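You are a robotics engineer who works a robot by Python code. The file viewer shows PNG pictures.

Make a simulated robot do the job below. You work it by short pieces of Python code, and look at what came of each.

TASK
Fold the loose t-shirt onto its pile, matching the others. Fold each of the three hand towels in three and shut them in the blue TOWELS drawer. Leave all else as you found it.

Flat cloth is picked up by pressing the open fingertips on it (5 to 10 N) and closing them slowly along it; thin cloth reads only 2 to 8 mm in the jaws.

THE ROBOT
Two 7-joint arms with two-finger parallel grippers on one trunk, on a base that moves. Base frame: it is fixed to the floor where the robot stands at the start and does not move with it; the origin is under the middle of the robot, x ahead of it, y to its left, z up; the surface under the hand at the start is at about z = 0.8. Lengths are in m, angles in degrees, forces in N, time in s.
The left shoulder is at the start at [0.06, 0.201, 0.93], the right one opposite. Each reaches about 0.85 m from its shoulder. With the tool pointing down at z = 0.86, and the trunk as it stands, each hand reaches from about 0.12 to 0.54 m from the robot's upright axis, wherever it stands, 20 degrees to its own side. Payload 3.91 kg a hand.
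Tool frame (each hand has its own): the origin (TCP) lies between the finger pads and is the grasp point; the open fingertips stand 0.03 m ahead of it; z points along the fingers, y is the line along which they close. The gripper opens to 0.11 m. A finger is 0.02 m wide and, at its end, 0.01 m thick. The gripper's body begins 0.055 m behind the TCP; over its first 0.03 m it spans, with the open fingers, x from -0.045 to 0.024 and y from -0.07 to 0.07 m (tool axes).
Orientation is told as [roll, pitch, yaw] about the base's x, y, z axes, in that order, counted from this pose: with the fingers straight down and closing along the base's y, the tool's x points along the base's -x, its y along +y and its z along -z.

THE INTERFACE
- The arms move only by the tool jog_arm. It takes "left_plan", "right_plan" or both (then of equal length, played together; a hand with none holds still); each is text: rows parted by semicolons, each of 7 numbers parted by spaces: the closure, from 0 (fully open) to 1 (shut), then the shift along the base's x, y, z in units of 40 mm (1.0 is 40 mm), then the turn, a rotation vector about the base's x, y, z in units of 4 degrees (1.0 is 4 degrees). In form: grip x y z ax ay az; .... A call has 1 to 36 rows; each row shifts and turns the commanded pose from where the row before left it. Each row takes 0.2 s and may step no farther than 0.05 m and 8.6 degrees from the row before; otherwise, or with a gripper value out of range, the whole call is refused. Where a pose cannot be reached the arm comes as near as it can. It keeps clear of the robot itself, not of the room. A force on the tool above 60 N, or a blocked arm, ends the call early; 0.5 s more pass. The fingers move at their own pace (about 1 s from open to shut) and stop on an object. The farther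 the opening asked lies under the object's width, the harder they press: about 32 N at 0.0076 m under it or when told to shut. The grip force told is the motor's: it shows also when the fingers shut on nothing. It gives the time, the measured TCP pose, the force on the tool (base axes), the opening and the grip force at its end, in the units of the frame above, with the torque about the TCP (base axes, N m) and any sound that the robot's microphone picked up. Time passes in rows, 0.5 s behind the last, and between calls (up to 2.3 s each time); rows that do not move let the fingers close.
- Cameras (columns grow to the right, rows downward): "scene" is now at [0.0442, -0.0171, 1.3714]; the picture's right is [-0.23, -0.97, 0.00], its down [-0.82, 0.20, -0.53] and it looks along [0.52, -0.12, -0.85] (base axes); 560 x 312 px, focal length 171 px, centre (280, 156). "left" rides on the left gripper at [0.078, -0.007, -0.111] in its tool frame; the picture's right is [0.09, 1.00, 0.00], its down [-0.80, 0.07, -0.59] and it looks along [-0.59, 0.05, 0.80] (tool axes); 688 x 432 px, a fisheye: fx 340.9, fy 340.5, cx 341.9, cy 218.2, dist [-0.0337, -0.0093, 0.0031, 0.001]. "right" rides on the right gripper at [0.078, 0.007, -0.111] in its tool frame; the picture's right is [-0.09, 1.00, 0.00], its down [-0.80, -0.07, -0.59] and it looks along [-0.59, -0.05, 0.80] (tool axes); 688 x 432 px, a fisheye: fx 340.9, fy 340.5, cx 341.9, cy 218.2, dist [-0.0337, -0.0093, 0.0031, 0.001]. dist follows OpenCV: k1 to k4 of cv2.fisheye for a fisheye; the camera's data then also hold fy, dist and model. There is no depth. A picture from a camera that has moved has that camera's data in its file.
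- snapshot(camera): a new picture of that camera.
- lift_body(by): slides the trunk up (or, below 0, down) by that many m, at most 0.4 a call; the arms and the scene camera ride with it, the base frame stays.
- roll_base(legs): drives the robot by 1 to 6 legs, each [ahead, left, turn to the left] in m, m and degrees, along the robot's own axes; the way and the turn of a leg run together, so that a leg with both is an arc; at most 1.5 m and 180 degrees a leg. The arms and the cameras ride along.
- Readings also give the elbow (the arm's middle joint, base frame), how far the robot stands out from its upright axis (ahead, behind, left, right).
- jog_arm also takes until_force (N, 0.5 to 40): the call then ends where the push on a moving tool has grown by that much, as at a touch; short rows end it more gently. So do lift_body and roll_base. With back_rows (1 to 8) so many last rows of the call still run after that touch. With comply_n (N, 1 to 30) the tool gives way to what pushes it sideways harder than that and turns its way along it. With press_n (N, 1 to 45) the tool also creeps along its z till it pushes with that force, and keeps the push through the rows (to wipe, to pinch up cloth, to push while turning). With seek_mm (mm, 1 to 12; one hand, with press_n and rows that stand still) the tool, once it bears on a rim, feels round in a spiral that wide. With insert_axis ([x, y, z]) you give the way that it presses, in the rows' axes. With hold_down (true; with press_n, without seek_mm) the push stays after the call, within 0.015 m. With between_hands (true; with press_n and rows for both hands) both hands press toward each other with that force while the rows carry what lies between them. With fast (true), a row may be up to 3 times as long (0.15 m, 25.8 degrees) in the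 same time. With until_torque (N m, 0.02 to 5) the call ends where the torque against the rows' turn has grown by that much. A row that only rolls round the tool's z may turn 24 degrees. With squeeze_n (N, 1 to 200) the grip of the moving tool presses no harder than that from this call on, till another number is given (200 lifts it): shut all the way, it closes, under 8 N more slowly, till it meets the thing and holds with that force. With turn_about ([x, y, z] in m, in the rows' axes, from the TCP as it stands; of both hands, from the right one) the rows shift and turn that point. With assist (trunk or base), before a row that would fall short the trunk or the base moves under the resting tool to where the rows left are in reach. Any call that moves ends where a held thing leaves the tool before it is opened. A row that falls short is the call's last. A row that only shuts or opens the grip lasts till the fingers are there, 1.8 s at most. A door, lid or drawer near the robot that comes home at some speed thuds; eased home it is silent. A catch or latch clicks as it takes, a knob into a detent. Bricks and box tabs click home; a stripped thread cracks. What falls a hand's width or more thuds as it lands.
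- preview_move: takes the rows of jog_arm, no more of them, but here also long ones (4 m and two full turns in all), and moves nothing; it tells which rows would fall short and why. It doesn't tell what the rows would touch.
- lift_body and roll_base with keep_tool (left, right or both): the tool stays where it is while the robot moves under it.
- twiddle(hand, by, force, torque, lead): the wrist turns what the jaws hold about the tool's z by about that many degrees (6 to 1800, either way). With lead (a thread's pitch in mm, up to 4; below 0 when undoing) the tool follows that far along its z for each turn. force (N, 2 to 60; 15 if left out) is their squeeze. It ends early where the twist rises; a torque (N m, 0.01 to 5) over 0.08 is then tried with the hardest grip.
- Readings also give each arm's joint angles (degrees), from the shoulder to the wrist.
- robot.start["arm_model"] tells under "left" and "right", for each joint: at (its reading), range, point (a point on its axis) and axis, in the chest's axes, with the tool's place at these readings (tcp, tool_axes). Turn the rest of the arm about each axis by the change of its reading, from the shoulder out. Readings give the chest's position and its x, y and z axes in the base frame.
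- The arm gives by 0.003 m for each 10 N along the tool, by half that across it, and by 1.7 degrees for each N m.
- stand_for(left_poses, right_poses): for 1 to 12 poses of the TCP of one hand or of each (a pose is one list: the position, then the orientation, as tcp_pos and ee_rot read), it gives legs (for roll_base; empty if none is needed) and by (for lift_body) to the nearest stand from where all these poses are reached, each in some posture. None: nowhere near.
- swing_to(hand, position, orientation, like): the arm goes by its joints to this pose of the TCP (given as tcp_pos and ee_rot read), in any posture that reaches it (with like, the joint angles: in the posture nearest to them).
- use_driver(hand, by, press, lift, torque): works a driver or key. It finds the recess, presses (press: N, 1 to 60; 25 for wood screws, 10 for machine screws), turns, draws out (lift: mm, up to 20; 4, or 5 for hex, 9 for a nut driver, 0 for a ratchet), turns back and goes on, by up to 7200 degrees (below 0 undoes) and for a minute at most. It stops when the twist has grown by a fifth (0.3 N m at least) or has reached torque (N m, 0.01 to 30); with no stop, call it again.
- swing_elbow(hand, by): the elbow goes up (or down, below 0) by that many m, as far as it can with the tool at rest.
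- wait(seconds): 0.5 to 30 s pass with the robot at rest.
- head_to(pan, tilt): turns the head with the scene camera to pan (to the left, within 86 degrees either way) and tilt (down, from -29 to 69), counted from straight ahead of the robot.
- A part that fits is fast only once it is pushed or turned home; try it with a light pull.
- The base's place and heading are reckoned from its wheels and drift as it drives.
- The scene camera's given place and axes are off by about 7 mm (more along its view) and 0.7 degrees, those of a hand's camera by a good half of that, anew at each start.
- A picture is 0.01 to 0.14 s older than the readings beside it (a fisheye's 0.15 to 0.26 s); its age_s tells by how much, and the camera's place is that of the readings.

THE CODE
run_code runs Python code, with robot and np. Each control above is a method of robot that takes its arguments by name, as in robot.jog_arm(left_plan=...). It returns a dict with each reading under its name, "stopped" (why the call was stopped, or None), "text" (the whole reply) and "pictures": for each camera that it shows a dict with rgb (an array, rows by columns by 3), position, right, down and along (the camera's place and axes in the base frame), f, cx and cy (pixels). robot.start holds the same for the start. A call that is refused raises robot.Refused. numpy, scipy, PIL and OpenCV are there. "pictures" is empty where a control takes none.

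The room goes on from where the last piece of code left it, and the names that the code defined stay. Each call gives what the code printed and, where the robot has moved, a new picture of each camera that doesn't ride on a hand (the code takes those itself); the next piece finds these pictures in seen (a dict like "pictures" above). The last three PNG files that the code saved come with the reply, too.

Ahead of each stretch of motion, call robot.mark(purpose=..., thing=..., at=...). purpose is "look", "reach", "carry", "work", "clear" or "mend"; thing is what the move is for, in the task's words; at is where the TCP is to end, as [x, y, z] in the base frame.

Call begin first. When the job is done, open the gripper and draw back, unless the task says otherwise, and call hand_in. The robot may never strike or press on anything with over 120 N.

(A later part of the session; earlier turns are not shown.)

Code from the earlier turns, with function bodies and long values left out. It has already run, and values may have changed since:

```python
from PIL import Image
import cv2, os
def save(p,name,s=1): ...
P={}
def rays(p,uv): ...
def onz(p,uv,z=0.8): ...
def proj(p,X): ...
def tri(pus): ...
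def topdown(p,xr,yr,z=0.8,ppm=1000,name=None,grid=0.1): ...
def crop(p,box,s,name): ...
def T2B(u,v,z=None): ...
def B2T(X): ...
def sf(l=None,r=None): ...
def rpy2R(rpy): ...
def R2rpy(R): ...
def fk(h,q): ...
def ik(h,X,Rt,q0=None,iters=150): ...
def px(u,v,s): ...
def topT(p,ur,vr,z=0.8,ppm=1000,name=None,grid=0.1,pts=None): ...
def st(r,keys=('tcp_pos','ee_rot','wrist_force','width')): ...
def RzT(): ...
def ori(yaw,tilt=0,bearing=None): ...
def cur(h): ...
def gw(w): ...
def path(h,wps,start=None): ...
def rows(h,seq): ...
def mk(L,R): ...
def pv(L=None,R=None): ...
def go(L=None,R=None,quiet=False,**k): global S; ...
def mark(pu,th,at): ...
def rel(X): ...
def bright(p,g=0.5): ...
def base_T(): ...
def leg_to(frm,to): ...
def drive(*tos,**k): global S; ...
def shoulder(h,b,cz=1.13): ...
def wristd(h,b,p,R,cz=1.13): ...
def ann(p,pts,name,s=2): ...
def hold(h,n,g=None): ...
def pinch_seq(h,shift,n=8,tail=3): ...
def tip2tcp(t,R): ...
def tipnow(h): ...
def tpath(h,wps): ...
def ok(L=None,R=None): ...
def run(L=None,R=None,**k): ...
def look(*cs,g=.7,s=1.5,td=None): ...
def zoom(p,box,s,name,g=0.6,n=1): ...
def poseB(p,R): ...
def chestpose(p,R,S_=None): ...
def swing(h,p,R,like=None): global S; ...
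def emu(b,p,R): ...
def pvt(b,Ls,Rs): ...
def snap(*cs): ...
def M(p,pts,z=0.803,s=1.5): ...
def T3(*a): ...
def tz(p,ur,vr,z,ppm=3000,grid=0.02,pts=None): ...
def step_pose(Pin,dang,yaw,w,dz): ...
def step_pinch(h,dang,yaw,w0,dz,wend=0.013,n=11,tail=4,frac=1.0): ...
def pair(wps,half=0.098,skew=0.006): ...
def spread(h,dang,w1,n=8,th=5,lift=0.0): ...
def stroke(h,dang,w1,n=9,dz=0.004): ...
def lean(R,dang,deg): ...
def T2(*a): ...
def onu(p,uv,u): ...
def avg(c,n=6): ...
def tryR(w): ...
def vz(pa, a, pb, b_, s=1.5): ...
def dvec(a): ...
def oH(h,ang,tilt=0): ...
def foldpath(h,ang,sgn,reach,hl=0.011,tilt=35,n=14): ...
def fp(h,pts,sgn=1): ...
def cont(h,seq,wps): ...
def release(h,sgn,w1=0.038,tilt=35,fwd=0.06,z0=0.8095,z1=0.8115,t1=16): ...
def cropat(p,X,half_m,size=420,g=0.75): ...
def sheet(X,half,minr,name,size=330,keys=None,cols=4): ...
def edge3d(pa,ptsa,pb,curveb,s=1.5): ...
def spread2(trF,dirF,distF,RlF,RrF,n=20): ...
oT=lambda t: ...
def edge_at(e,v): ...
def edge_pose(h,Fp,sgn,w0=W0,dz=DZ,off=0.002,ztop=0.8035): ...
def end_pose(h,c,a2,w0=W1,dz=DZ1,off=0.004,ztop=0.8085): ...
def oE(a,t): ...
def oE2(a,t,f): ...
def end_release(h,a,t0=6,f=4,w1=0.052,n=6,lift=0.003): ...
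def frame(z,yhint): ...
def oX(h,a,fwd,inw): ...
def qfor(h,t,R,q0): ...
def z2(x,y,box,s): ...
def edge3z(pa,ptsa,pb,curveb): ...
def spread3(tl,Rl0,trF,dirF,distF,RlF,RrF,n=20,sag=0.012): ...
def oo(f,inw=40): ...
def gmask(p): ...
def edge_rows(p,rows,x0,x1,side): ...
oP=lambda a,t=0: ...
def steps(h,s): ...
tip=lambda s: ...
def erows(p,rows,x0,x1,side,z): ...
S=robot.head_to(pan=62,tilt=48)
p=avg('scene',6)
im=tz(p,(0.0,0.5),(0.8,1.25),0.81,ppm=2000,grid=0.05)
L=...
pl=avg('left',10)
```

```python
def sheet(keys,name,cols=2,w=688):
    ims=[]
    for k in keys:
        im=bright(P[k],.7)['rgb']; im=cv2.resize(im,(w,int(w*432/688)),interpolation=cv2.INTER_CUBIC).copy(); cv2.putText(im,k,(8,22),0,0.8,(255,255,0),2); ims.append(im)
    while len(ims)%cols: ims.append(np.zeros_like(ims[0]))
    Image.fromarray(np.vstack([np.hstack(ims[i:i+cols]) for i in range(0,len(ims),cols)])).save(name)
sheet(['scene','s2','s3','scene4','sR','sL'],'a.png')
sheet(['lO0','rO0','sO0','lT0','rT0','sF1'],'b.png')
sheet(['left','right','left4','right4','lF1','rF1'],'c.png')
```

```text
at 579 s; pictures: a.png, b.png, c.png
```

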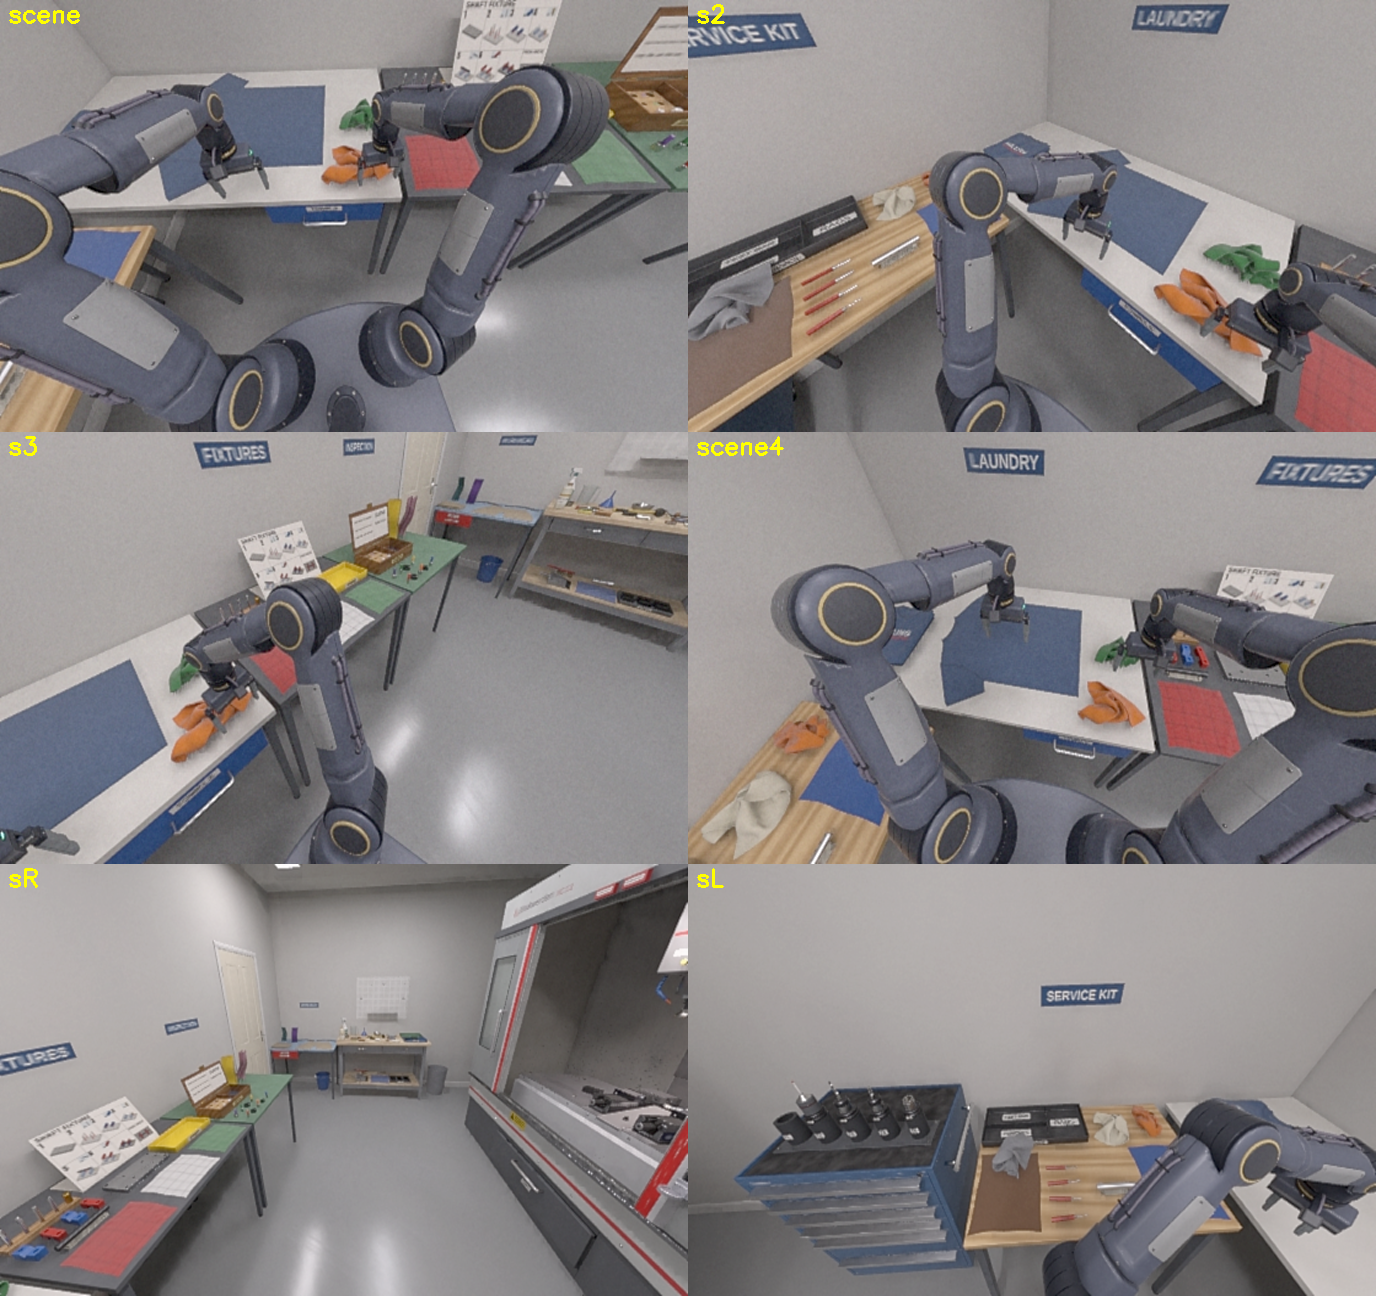

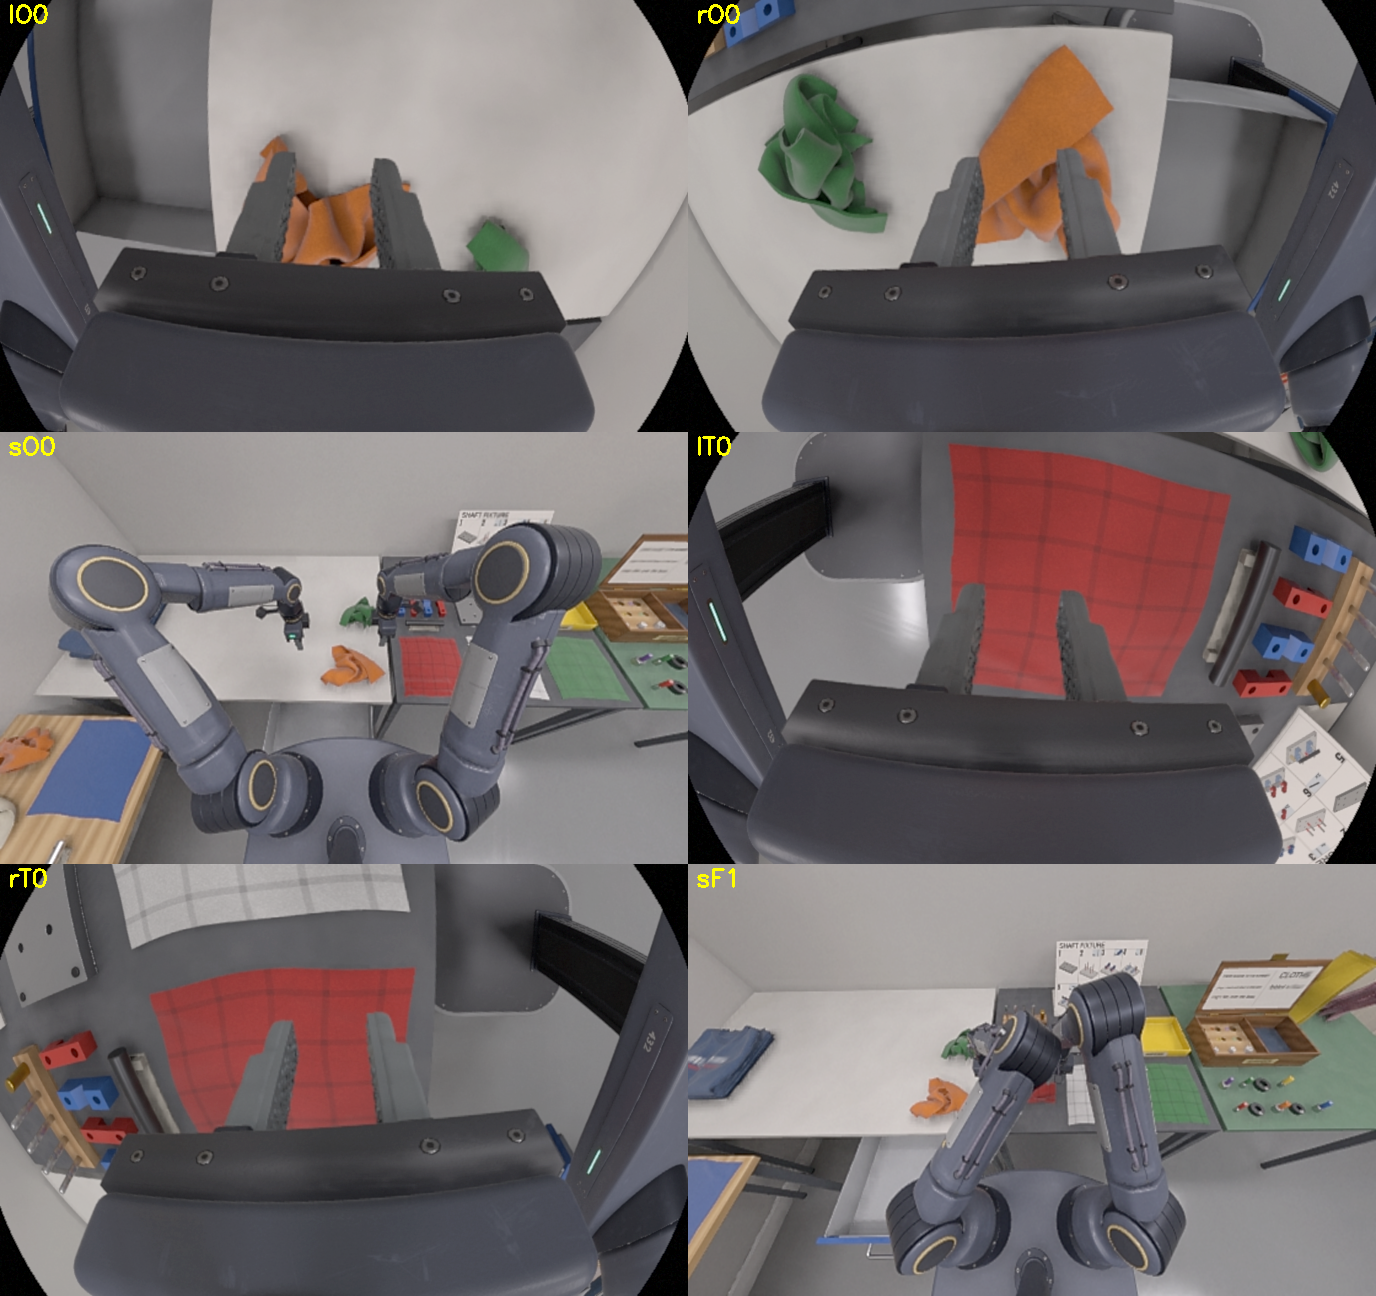

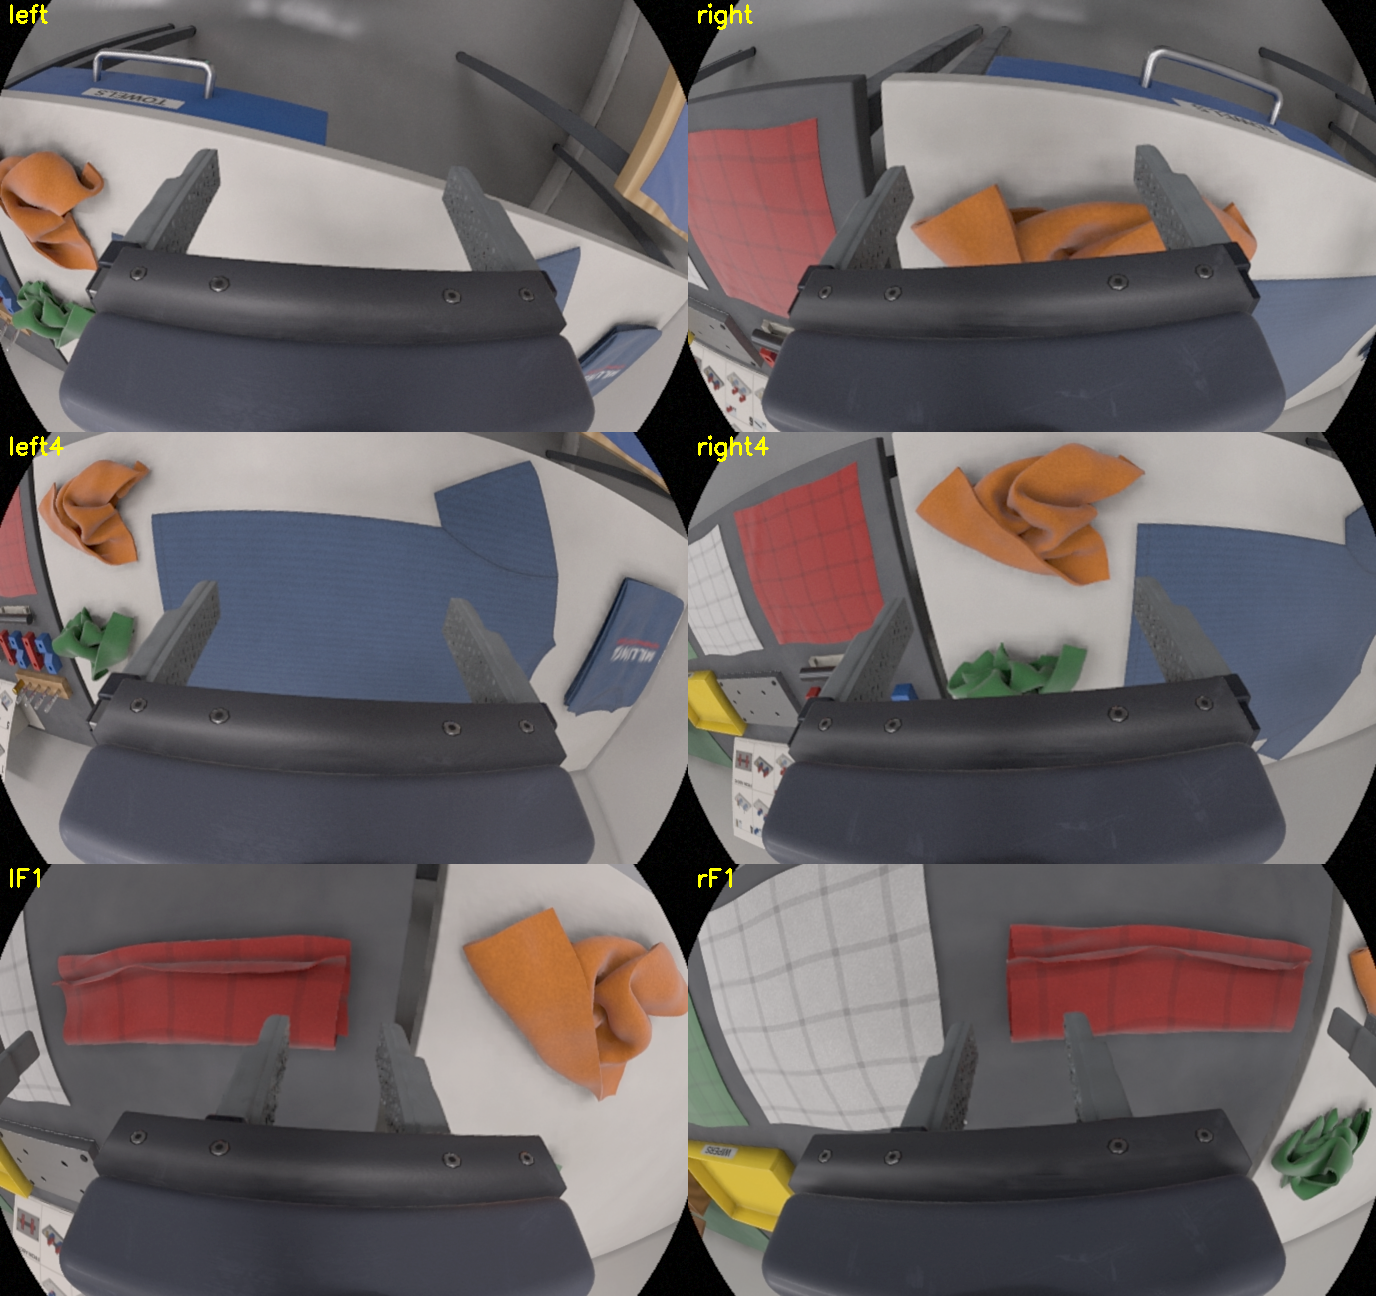

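```python
def cropc(p,c,half,z,size=680):
    X=onz(p,[c],z)[0]; dist=np.linalg.norm(X-np.array(p['position'])); r=int(p['f']*half/dist); print(round(dist,3),r)
    im=cv2.copyMakeBorder(p['rgb'],r,r,r,r,cv2.BORDER_CONSTANT)[c[1]:c[1]+2*r,c[0]:c[0]+2*r]
    return cv2.resize((255*(im/255.)**0.7).astype(np.uint8),(size,size),interpolation=cv2.INTER_CUBIC)
a=cropc(P['h1'],(335,130),0.09,0.82); b=cropc(P['rO0'],(130,152),0.09,0.82); c=cropc(P['right4'],(335,80),0.09,0.82); e=cropc(P['h1'],(520,140),0.09,0.82)
Image.fromarray(np.vstack([np.hstack([a,b]),np.hstack([c,e])])).save('a.png')
```

```text
0.306 100
0.393 78
0.381 80
0.35 87
at 579 s; pictures: a.png
```

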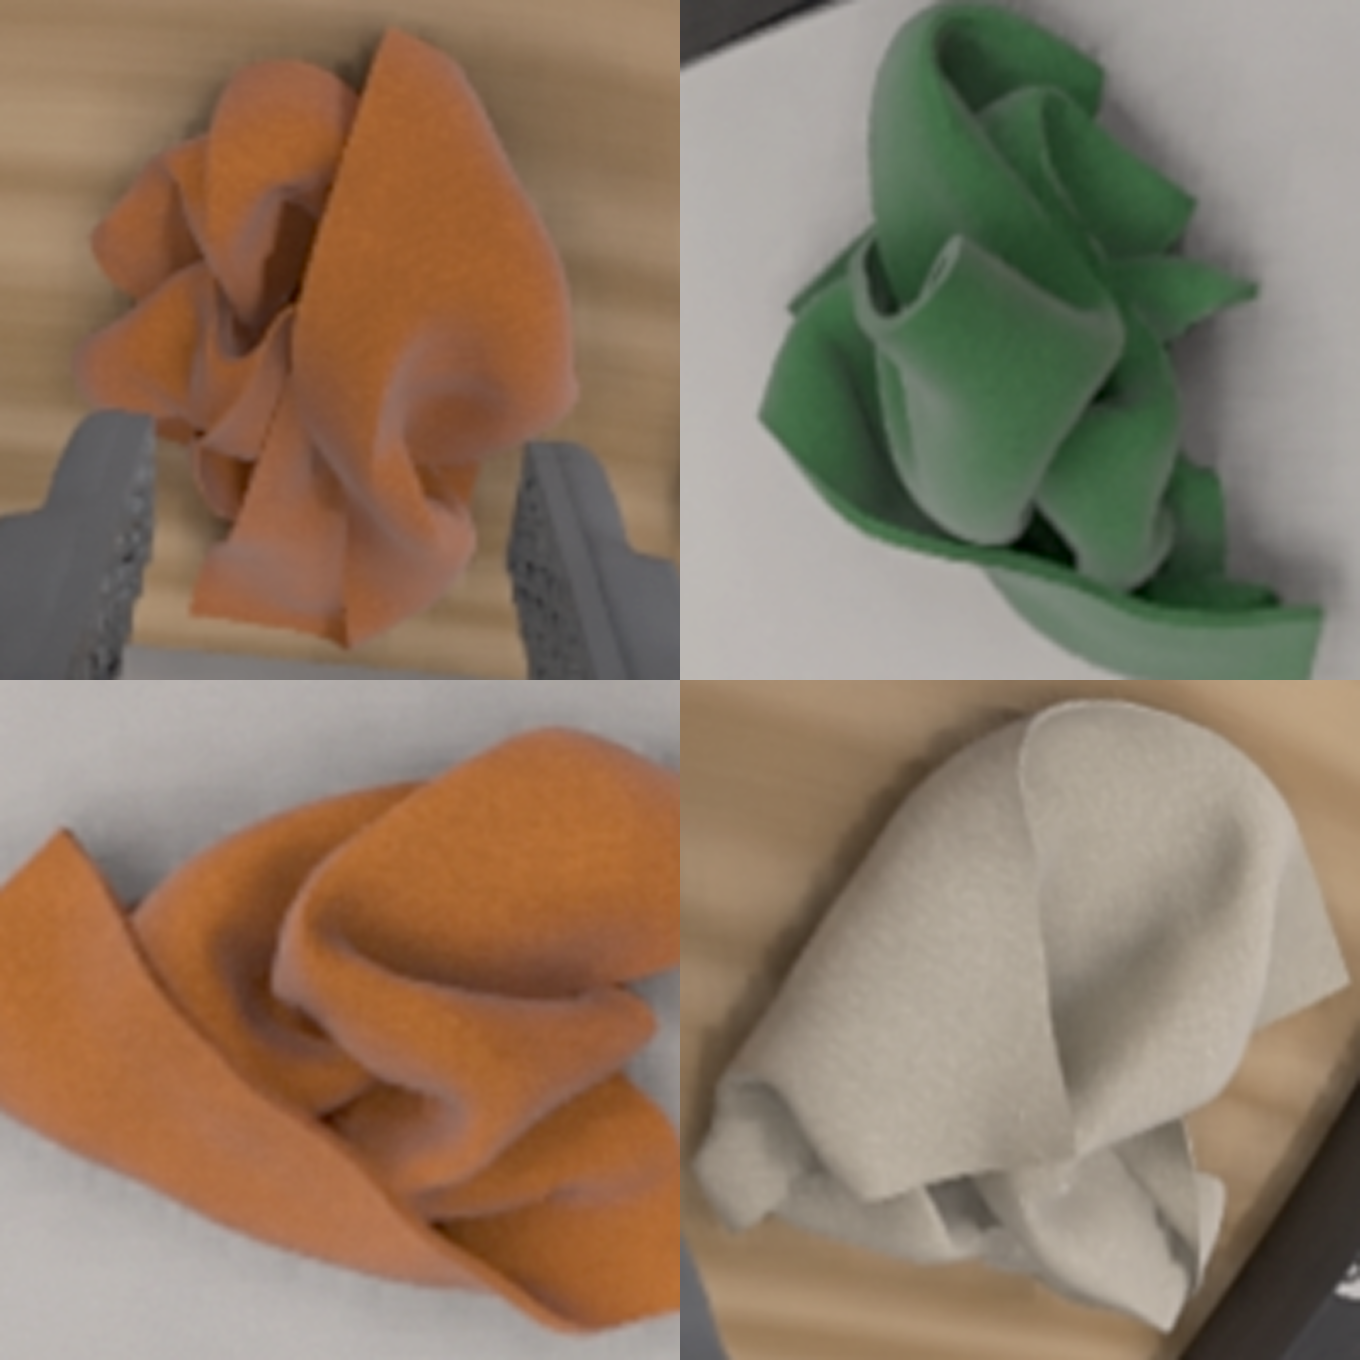

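```python
zoom(P['sF1'],(400,50,560,180),8,'a.png',g=0.7)
zoom(P['sR'],(130,110,380,200),5,'b.png',g=0.7)
zoom(P['s3'],(270,0,560,170),5,'c.png',g=0.7)
```

```text
at 579 s; pictures: a.png, b.png, c.png
```

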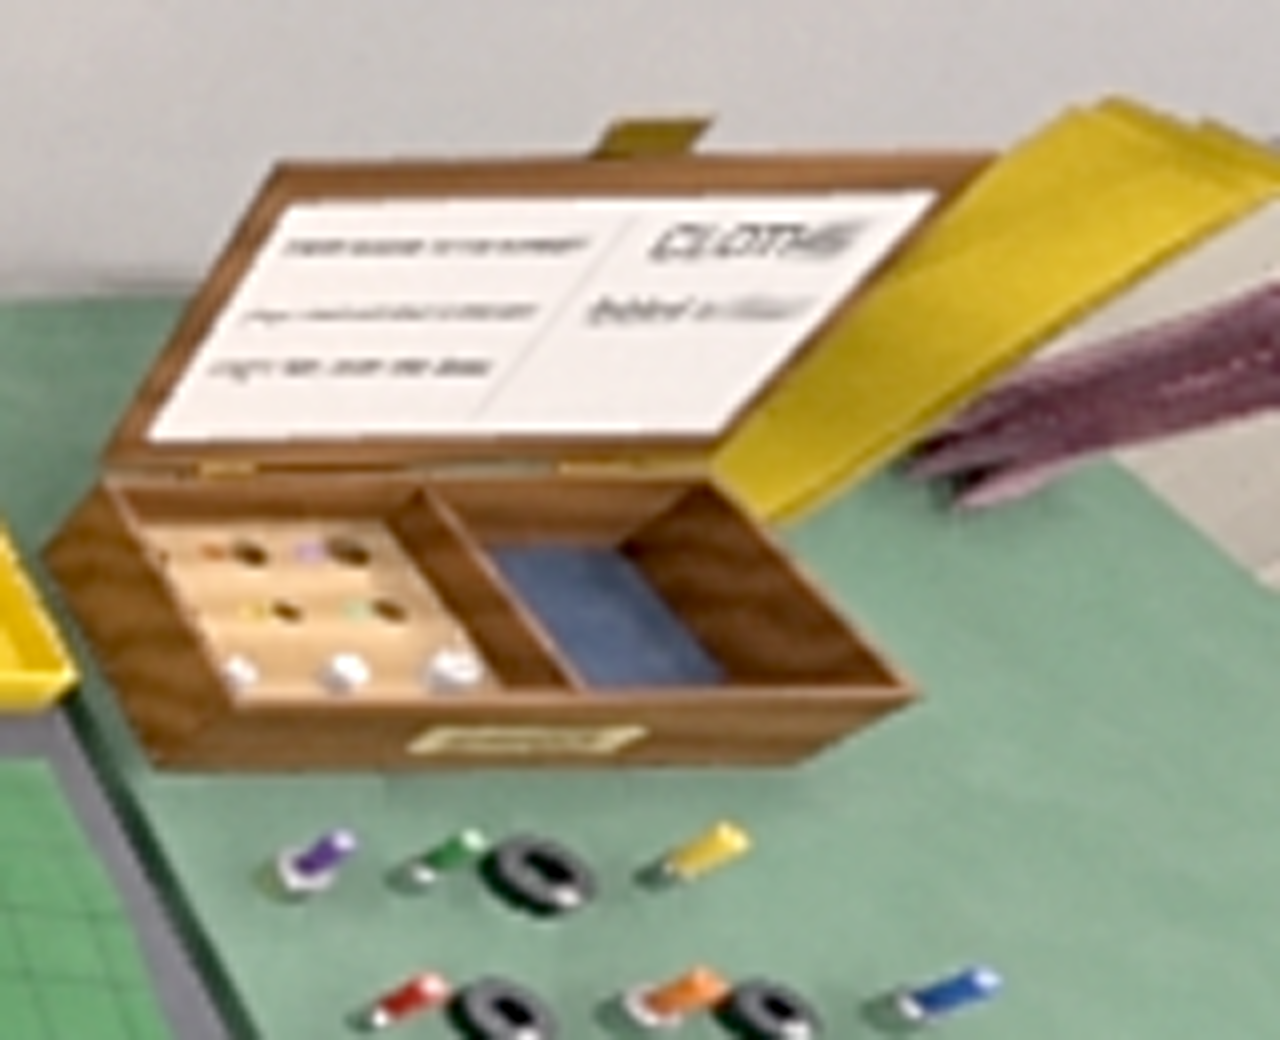

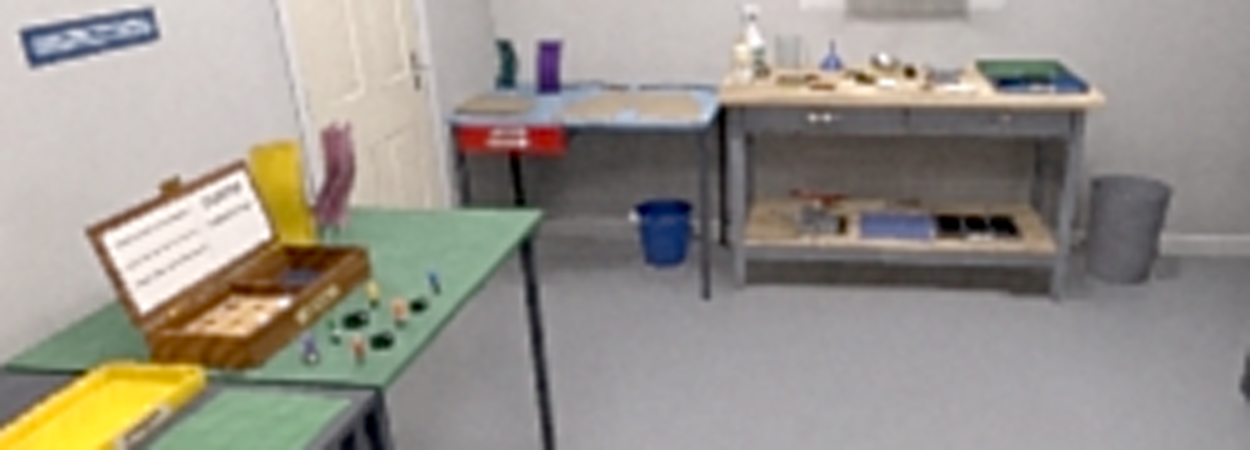

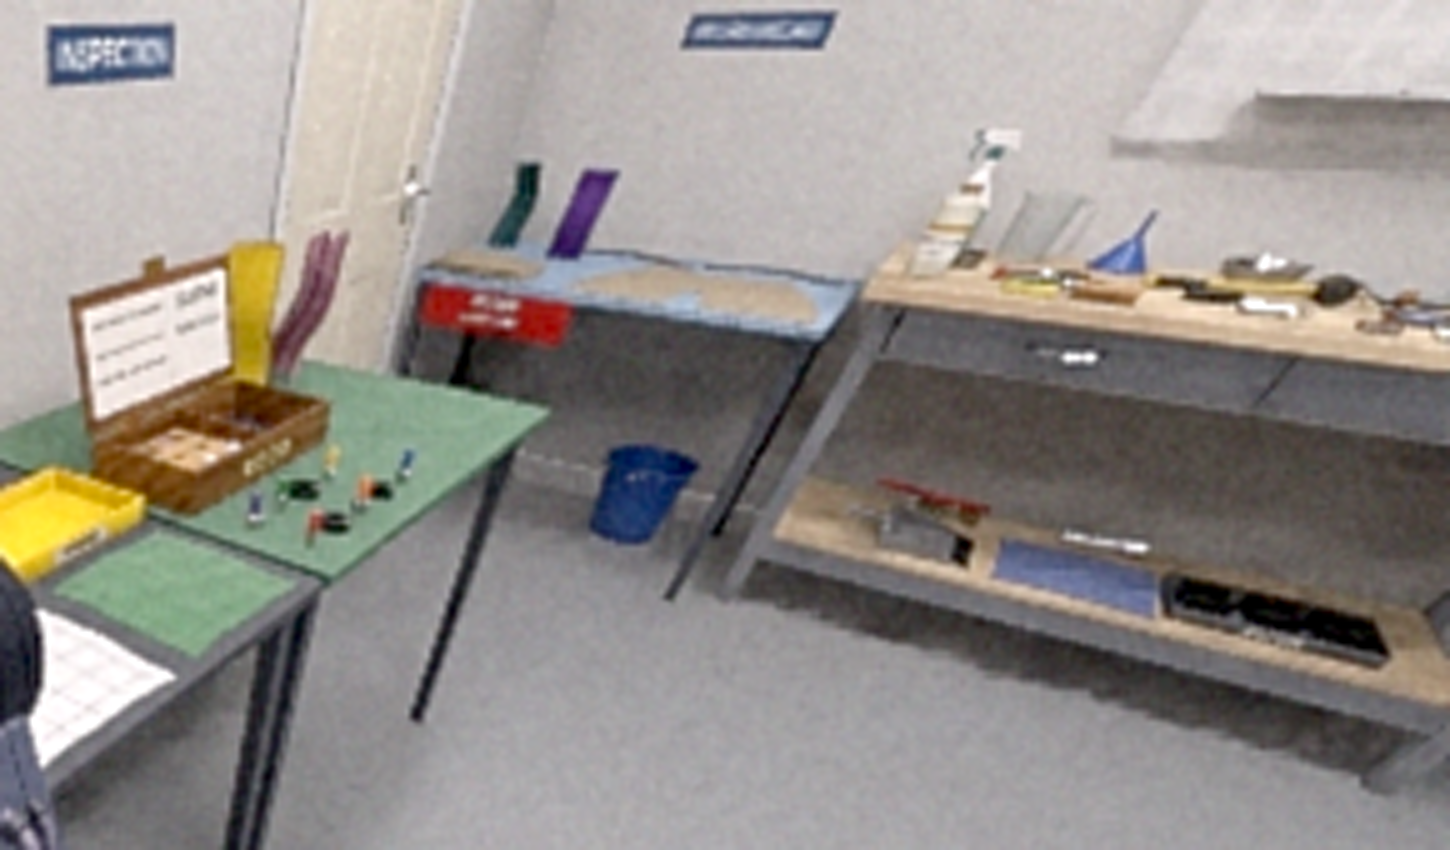

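```python
p=avg('scene',16); P['sG']=p
zoom(p,(55,195,165,295),11,'a.png',g=0.8)
im=tz(p,(-0.75,0.5),(0.55,1.25),0.81,ppm=1100,grid=0.1); Image.fromarray(im).save('b.png')
zoom(P['s2'],(0,180,110,280),10,'c.png',g=0.8)
```

```text
at 579 s; pictures: a.png, b.png, c.png
```

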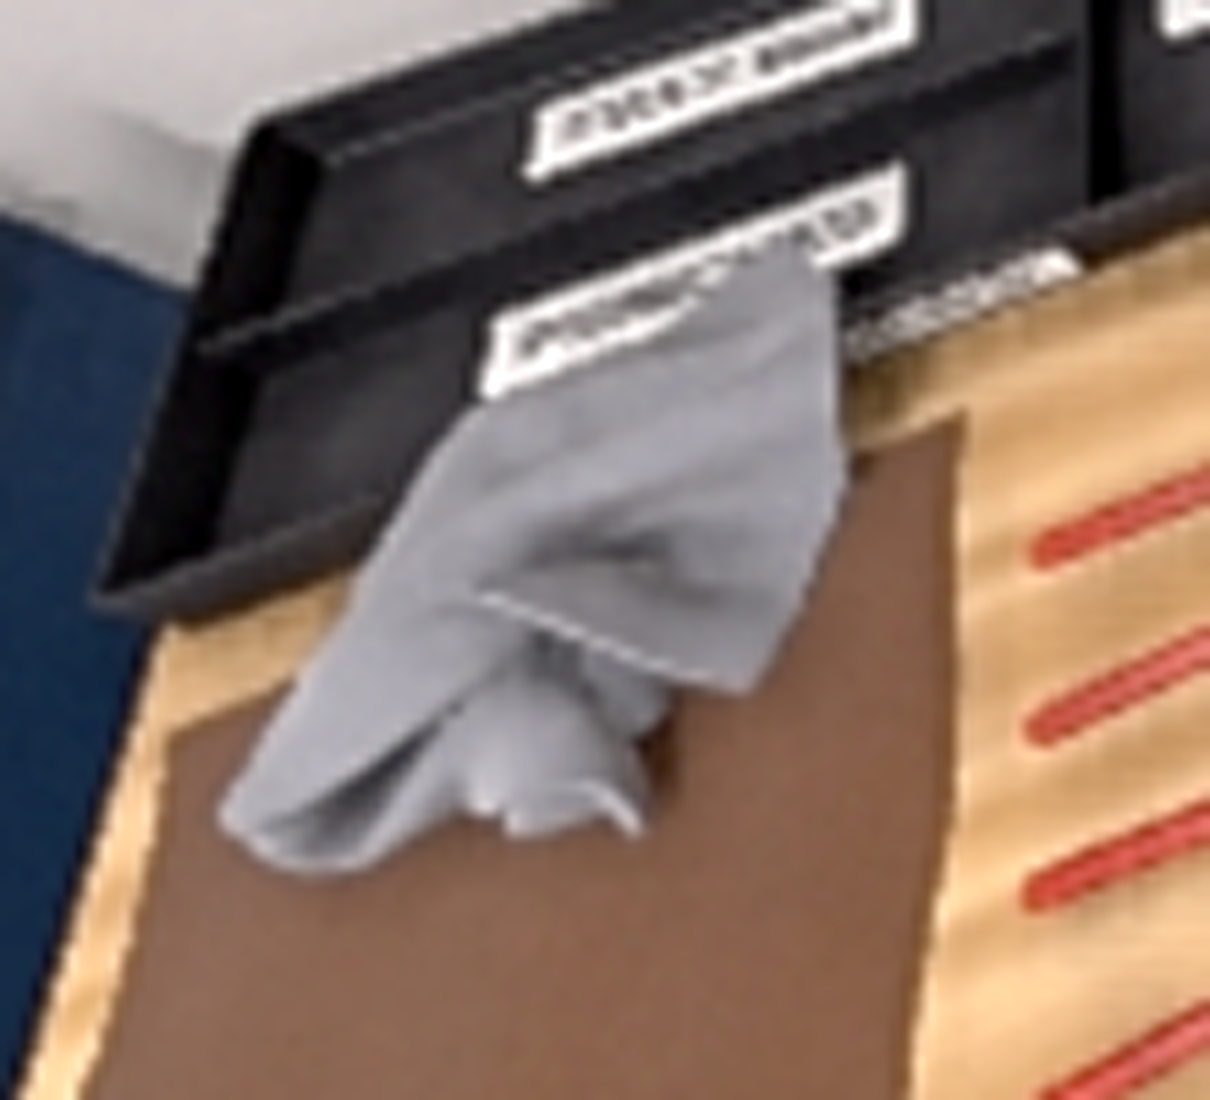

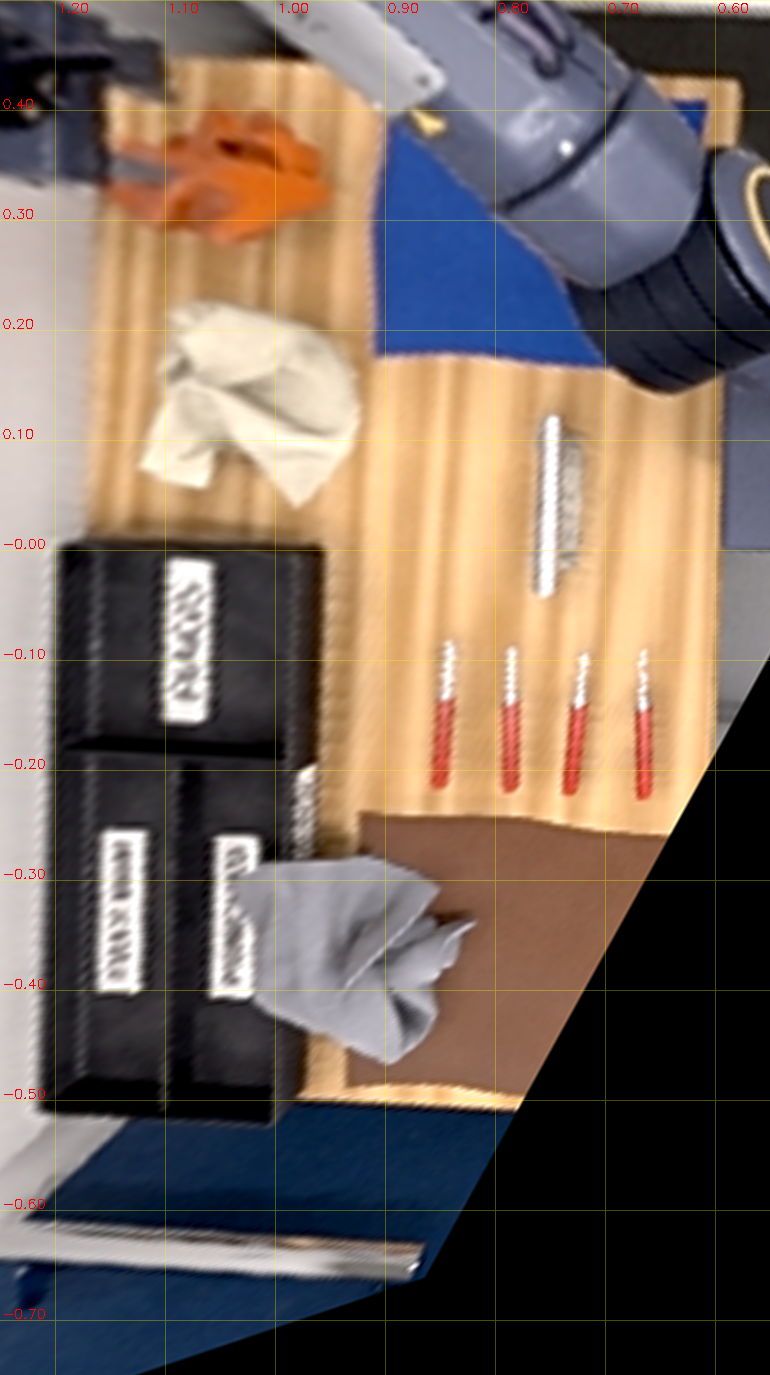

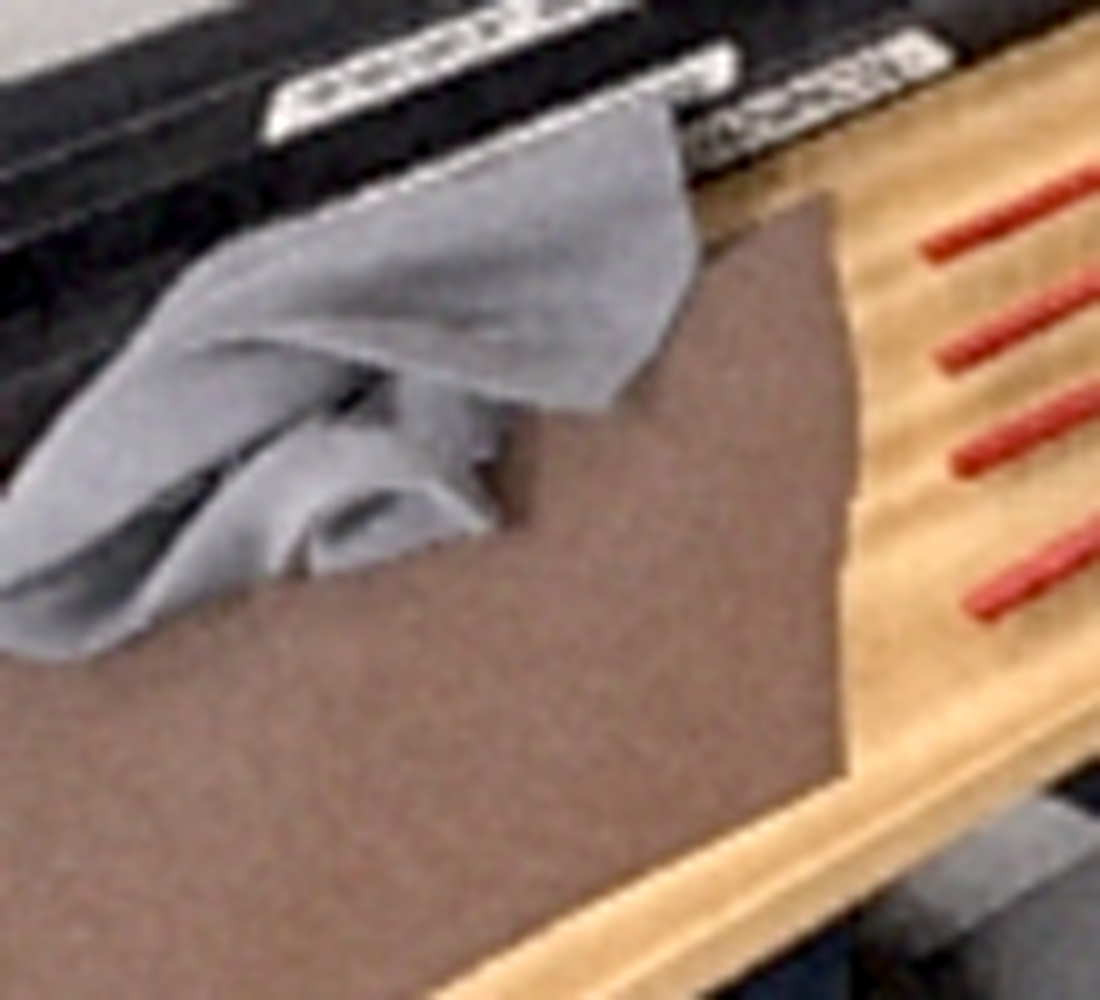

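```python
s=688/560
print(M(P['sR'],[(470/s,(1125-864)*312/432),(590/s,(1292-864)*312/432)],0.0,1))
print(M(P['sL'],[((970-688)/s,(1270-864)*312/432),((825-688)/s,(1272-864)*312/432)],0.0,1))
print(B2T(P['sR']['position']),B2T(P['sL']['position']))
save(bright(P['sR'],.7),'a.png',2.5); save(bright(P['sL'],.7),'b.png',2.5)
```

```text
[[-1.9464 -2.5417  0.    ]
 [-1.8697 -0.7913  0.    ]]
[[-0.6891  0.8043  0.    ]
 [-1.5811  0.8634  0.    ]]
[-0.337   0.1194  1.6269] [-0.3367  0.3139  1.6042]
at 579 s; pictures: a.png, b.png
```

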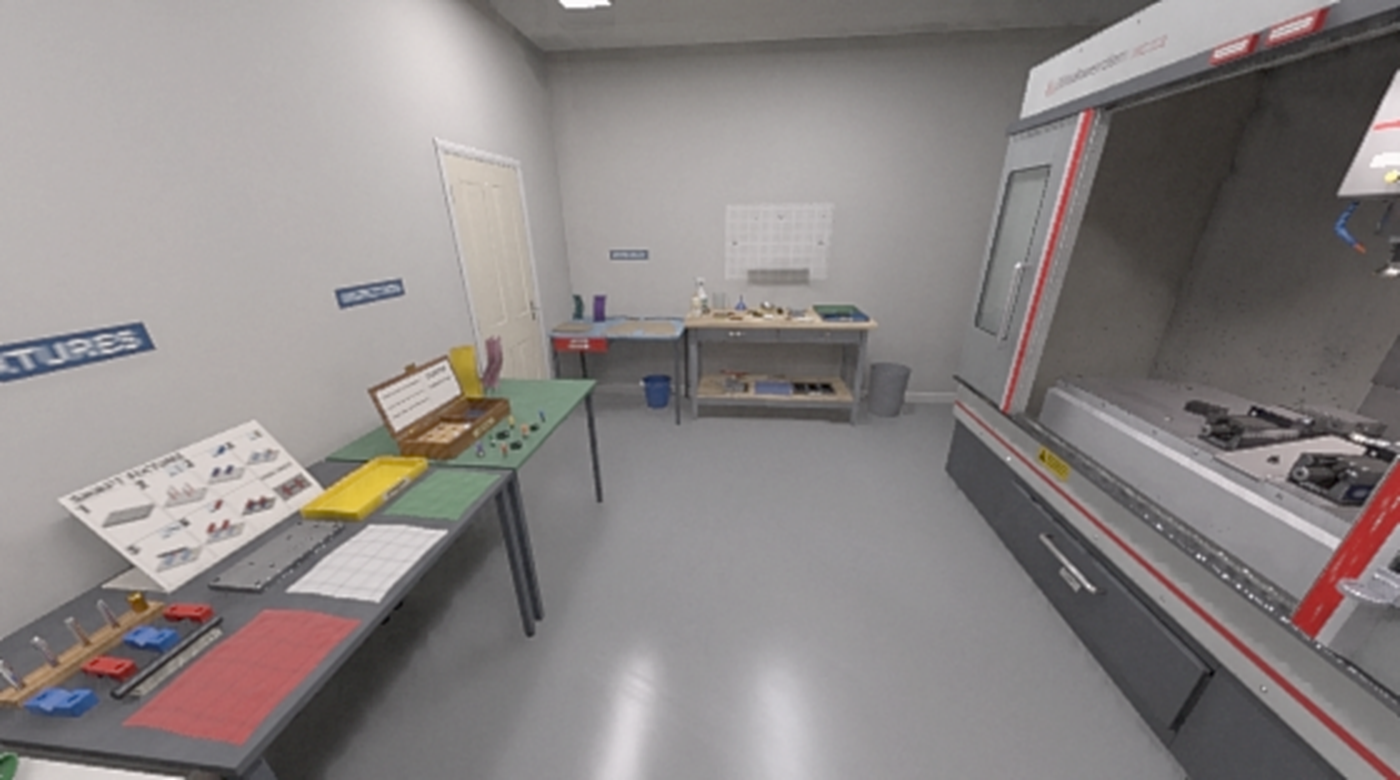

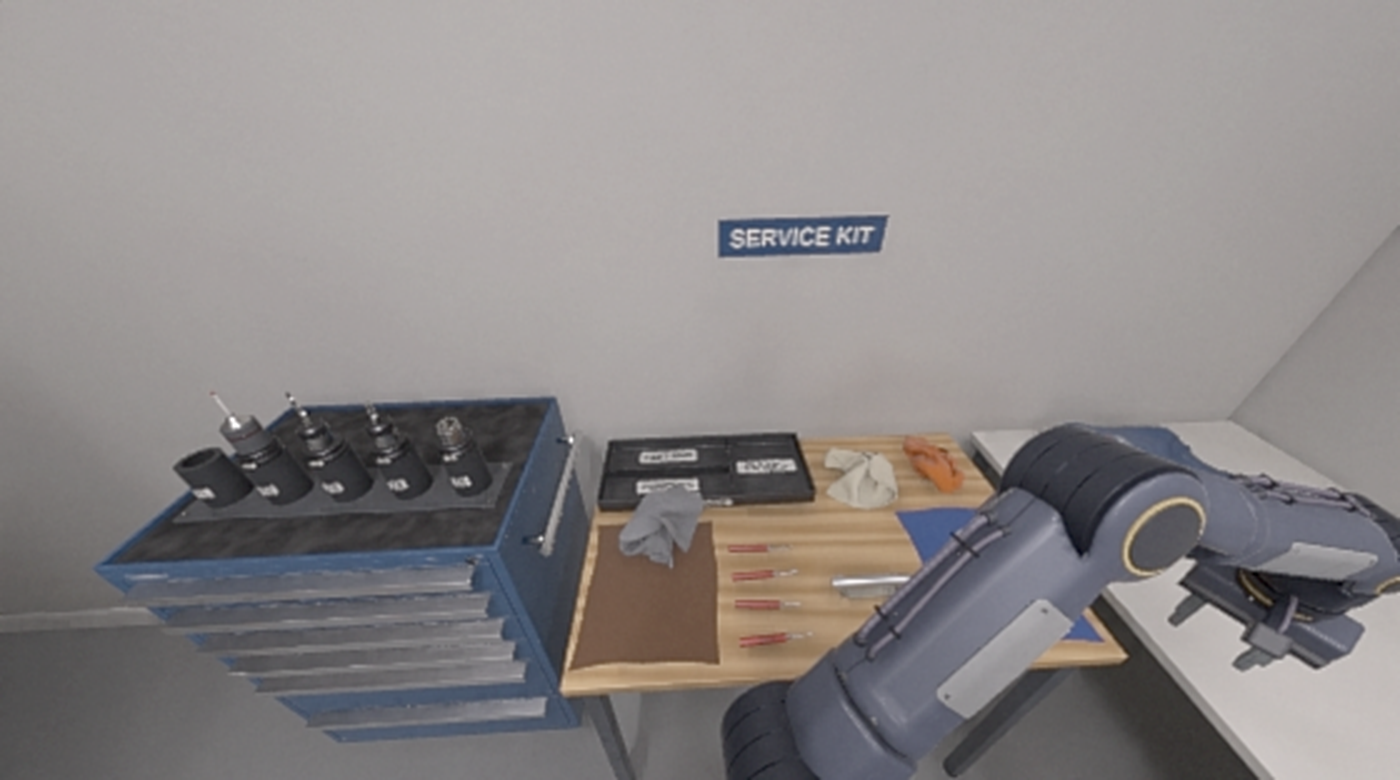

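```python
mark('reach','third hand towel',(-0.365,0.875,0.98))
drive((-0.40,0.31,0.0))
L=tpath('left',[(8,(-0.362,0.875,0.955),ori(90,8),gw(0.05))])
print(steps('left',L)); ok(L,None)
go(L,None)
pl=avg('left',8); P['h2']=pl; save(bright(pl,.7),'left.png',1.5)
p=avg('scene',8); P['sG2']=p; save(bright(p,.7),'scene.png',2.5)
```

```text
t 582.7 stopped None base [-0.3337, 0.379, -11.5] T [-0.4012  0.3066] chest z 1.1309
  left T [-0.2247  0.9629  0.9842] rpyT [ 0.1 -9.8 91. ] F [0.1, 0.8, 0.8] w 0.049 gf 0.0 q [22.5, 37.1, -75.0, 95.8, 46.0, 47.5, -17.3]
  right T [0.0617 0.1945 0.9267] rpyT [-0.7 -0.1  0.7] F [0.2, 0.2, 0.3] w 0.0517 gf 0.0 q [-44.8, 57.6, -46.8, 101.5, 28.3, 40.2, -10.6]
(np.float64(0.0207), np.float64(0.3))
t 584.6 stopped None base [-0.3336, 0.379, -11.5] T [-0.4011  0.3066] chest z 1.1309
  left T [-0.3633  0.8705  0.9856] rpyT [ 0.  -8.1 89.8] F [0.0, 0.7, -0.1] w 0.049 gf 0.1 q [25.7, 18.4, -80.3, 117.8, 41.4, 36.8, -40.0]
  right T [0.0606 0.1944 0.9274] rpyT [-0.7 -0.1  0.7] F [0.1, 0.4, 0.3] w 0.0517 gf 0.1 q [-44.8, 57.6, -46.8, 101.6, 28.3, 40.2, -10.6]
  >> ["left joints allow a turn about the tool's z of: [160.0, -230.0]"]
at 585 s; pictures: scene, left.png, scene.png
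```

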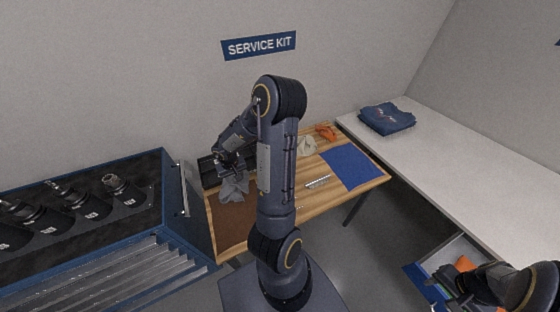

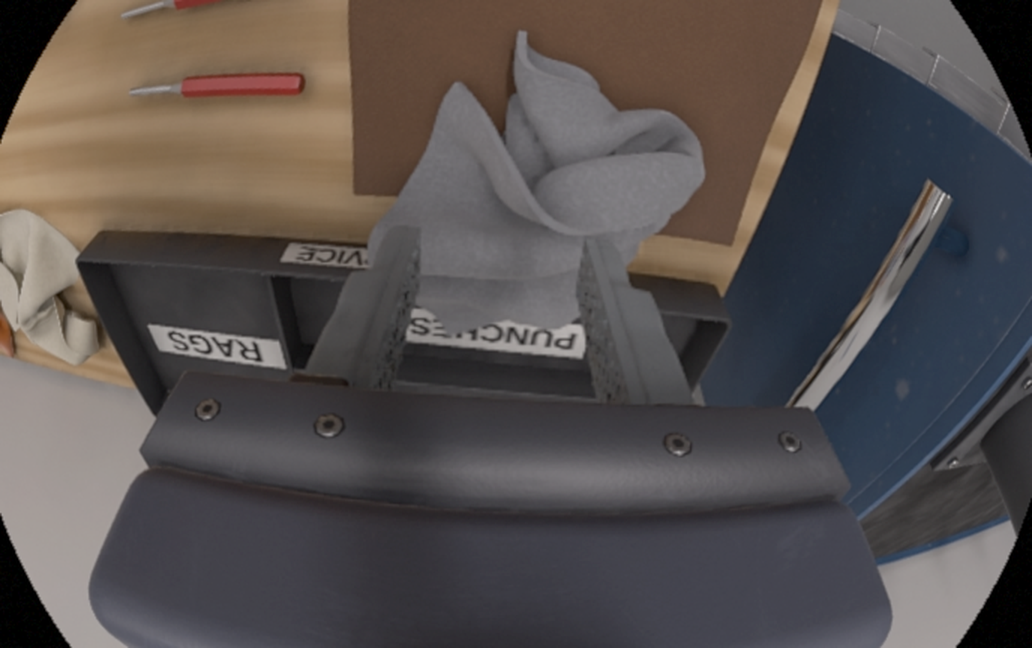

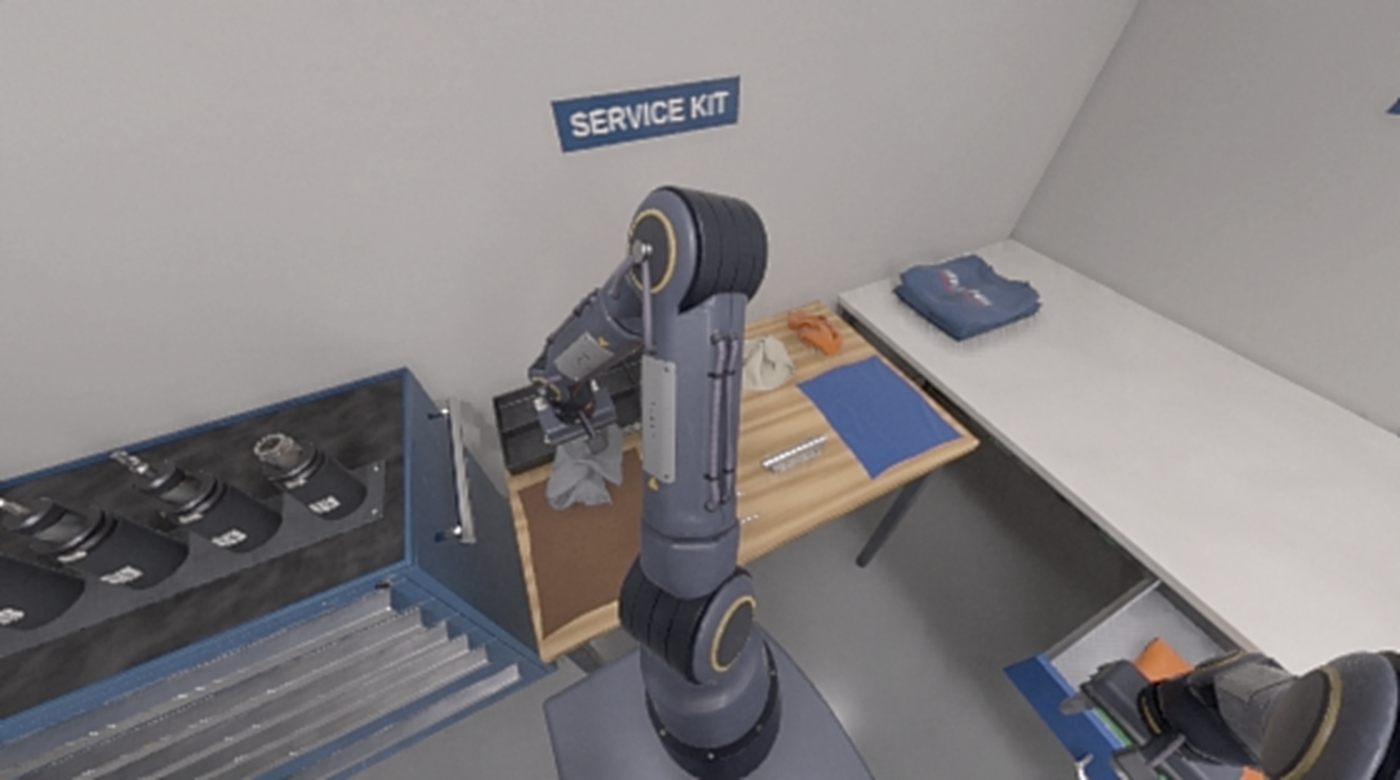

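```python
g_=cropc(P['h2'],(365,115),0.09,0.82)
Image.fromarray(np.vstack([np.hstack([g_,b]),np.hstack([a,e])])).save('a.png')
zoom(P['h2'],(235,10,485,230),5,'b.png',g=0.8)
```

```text
0.298 103
at 585 s; pictures: a.png, b.png
```

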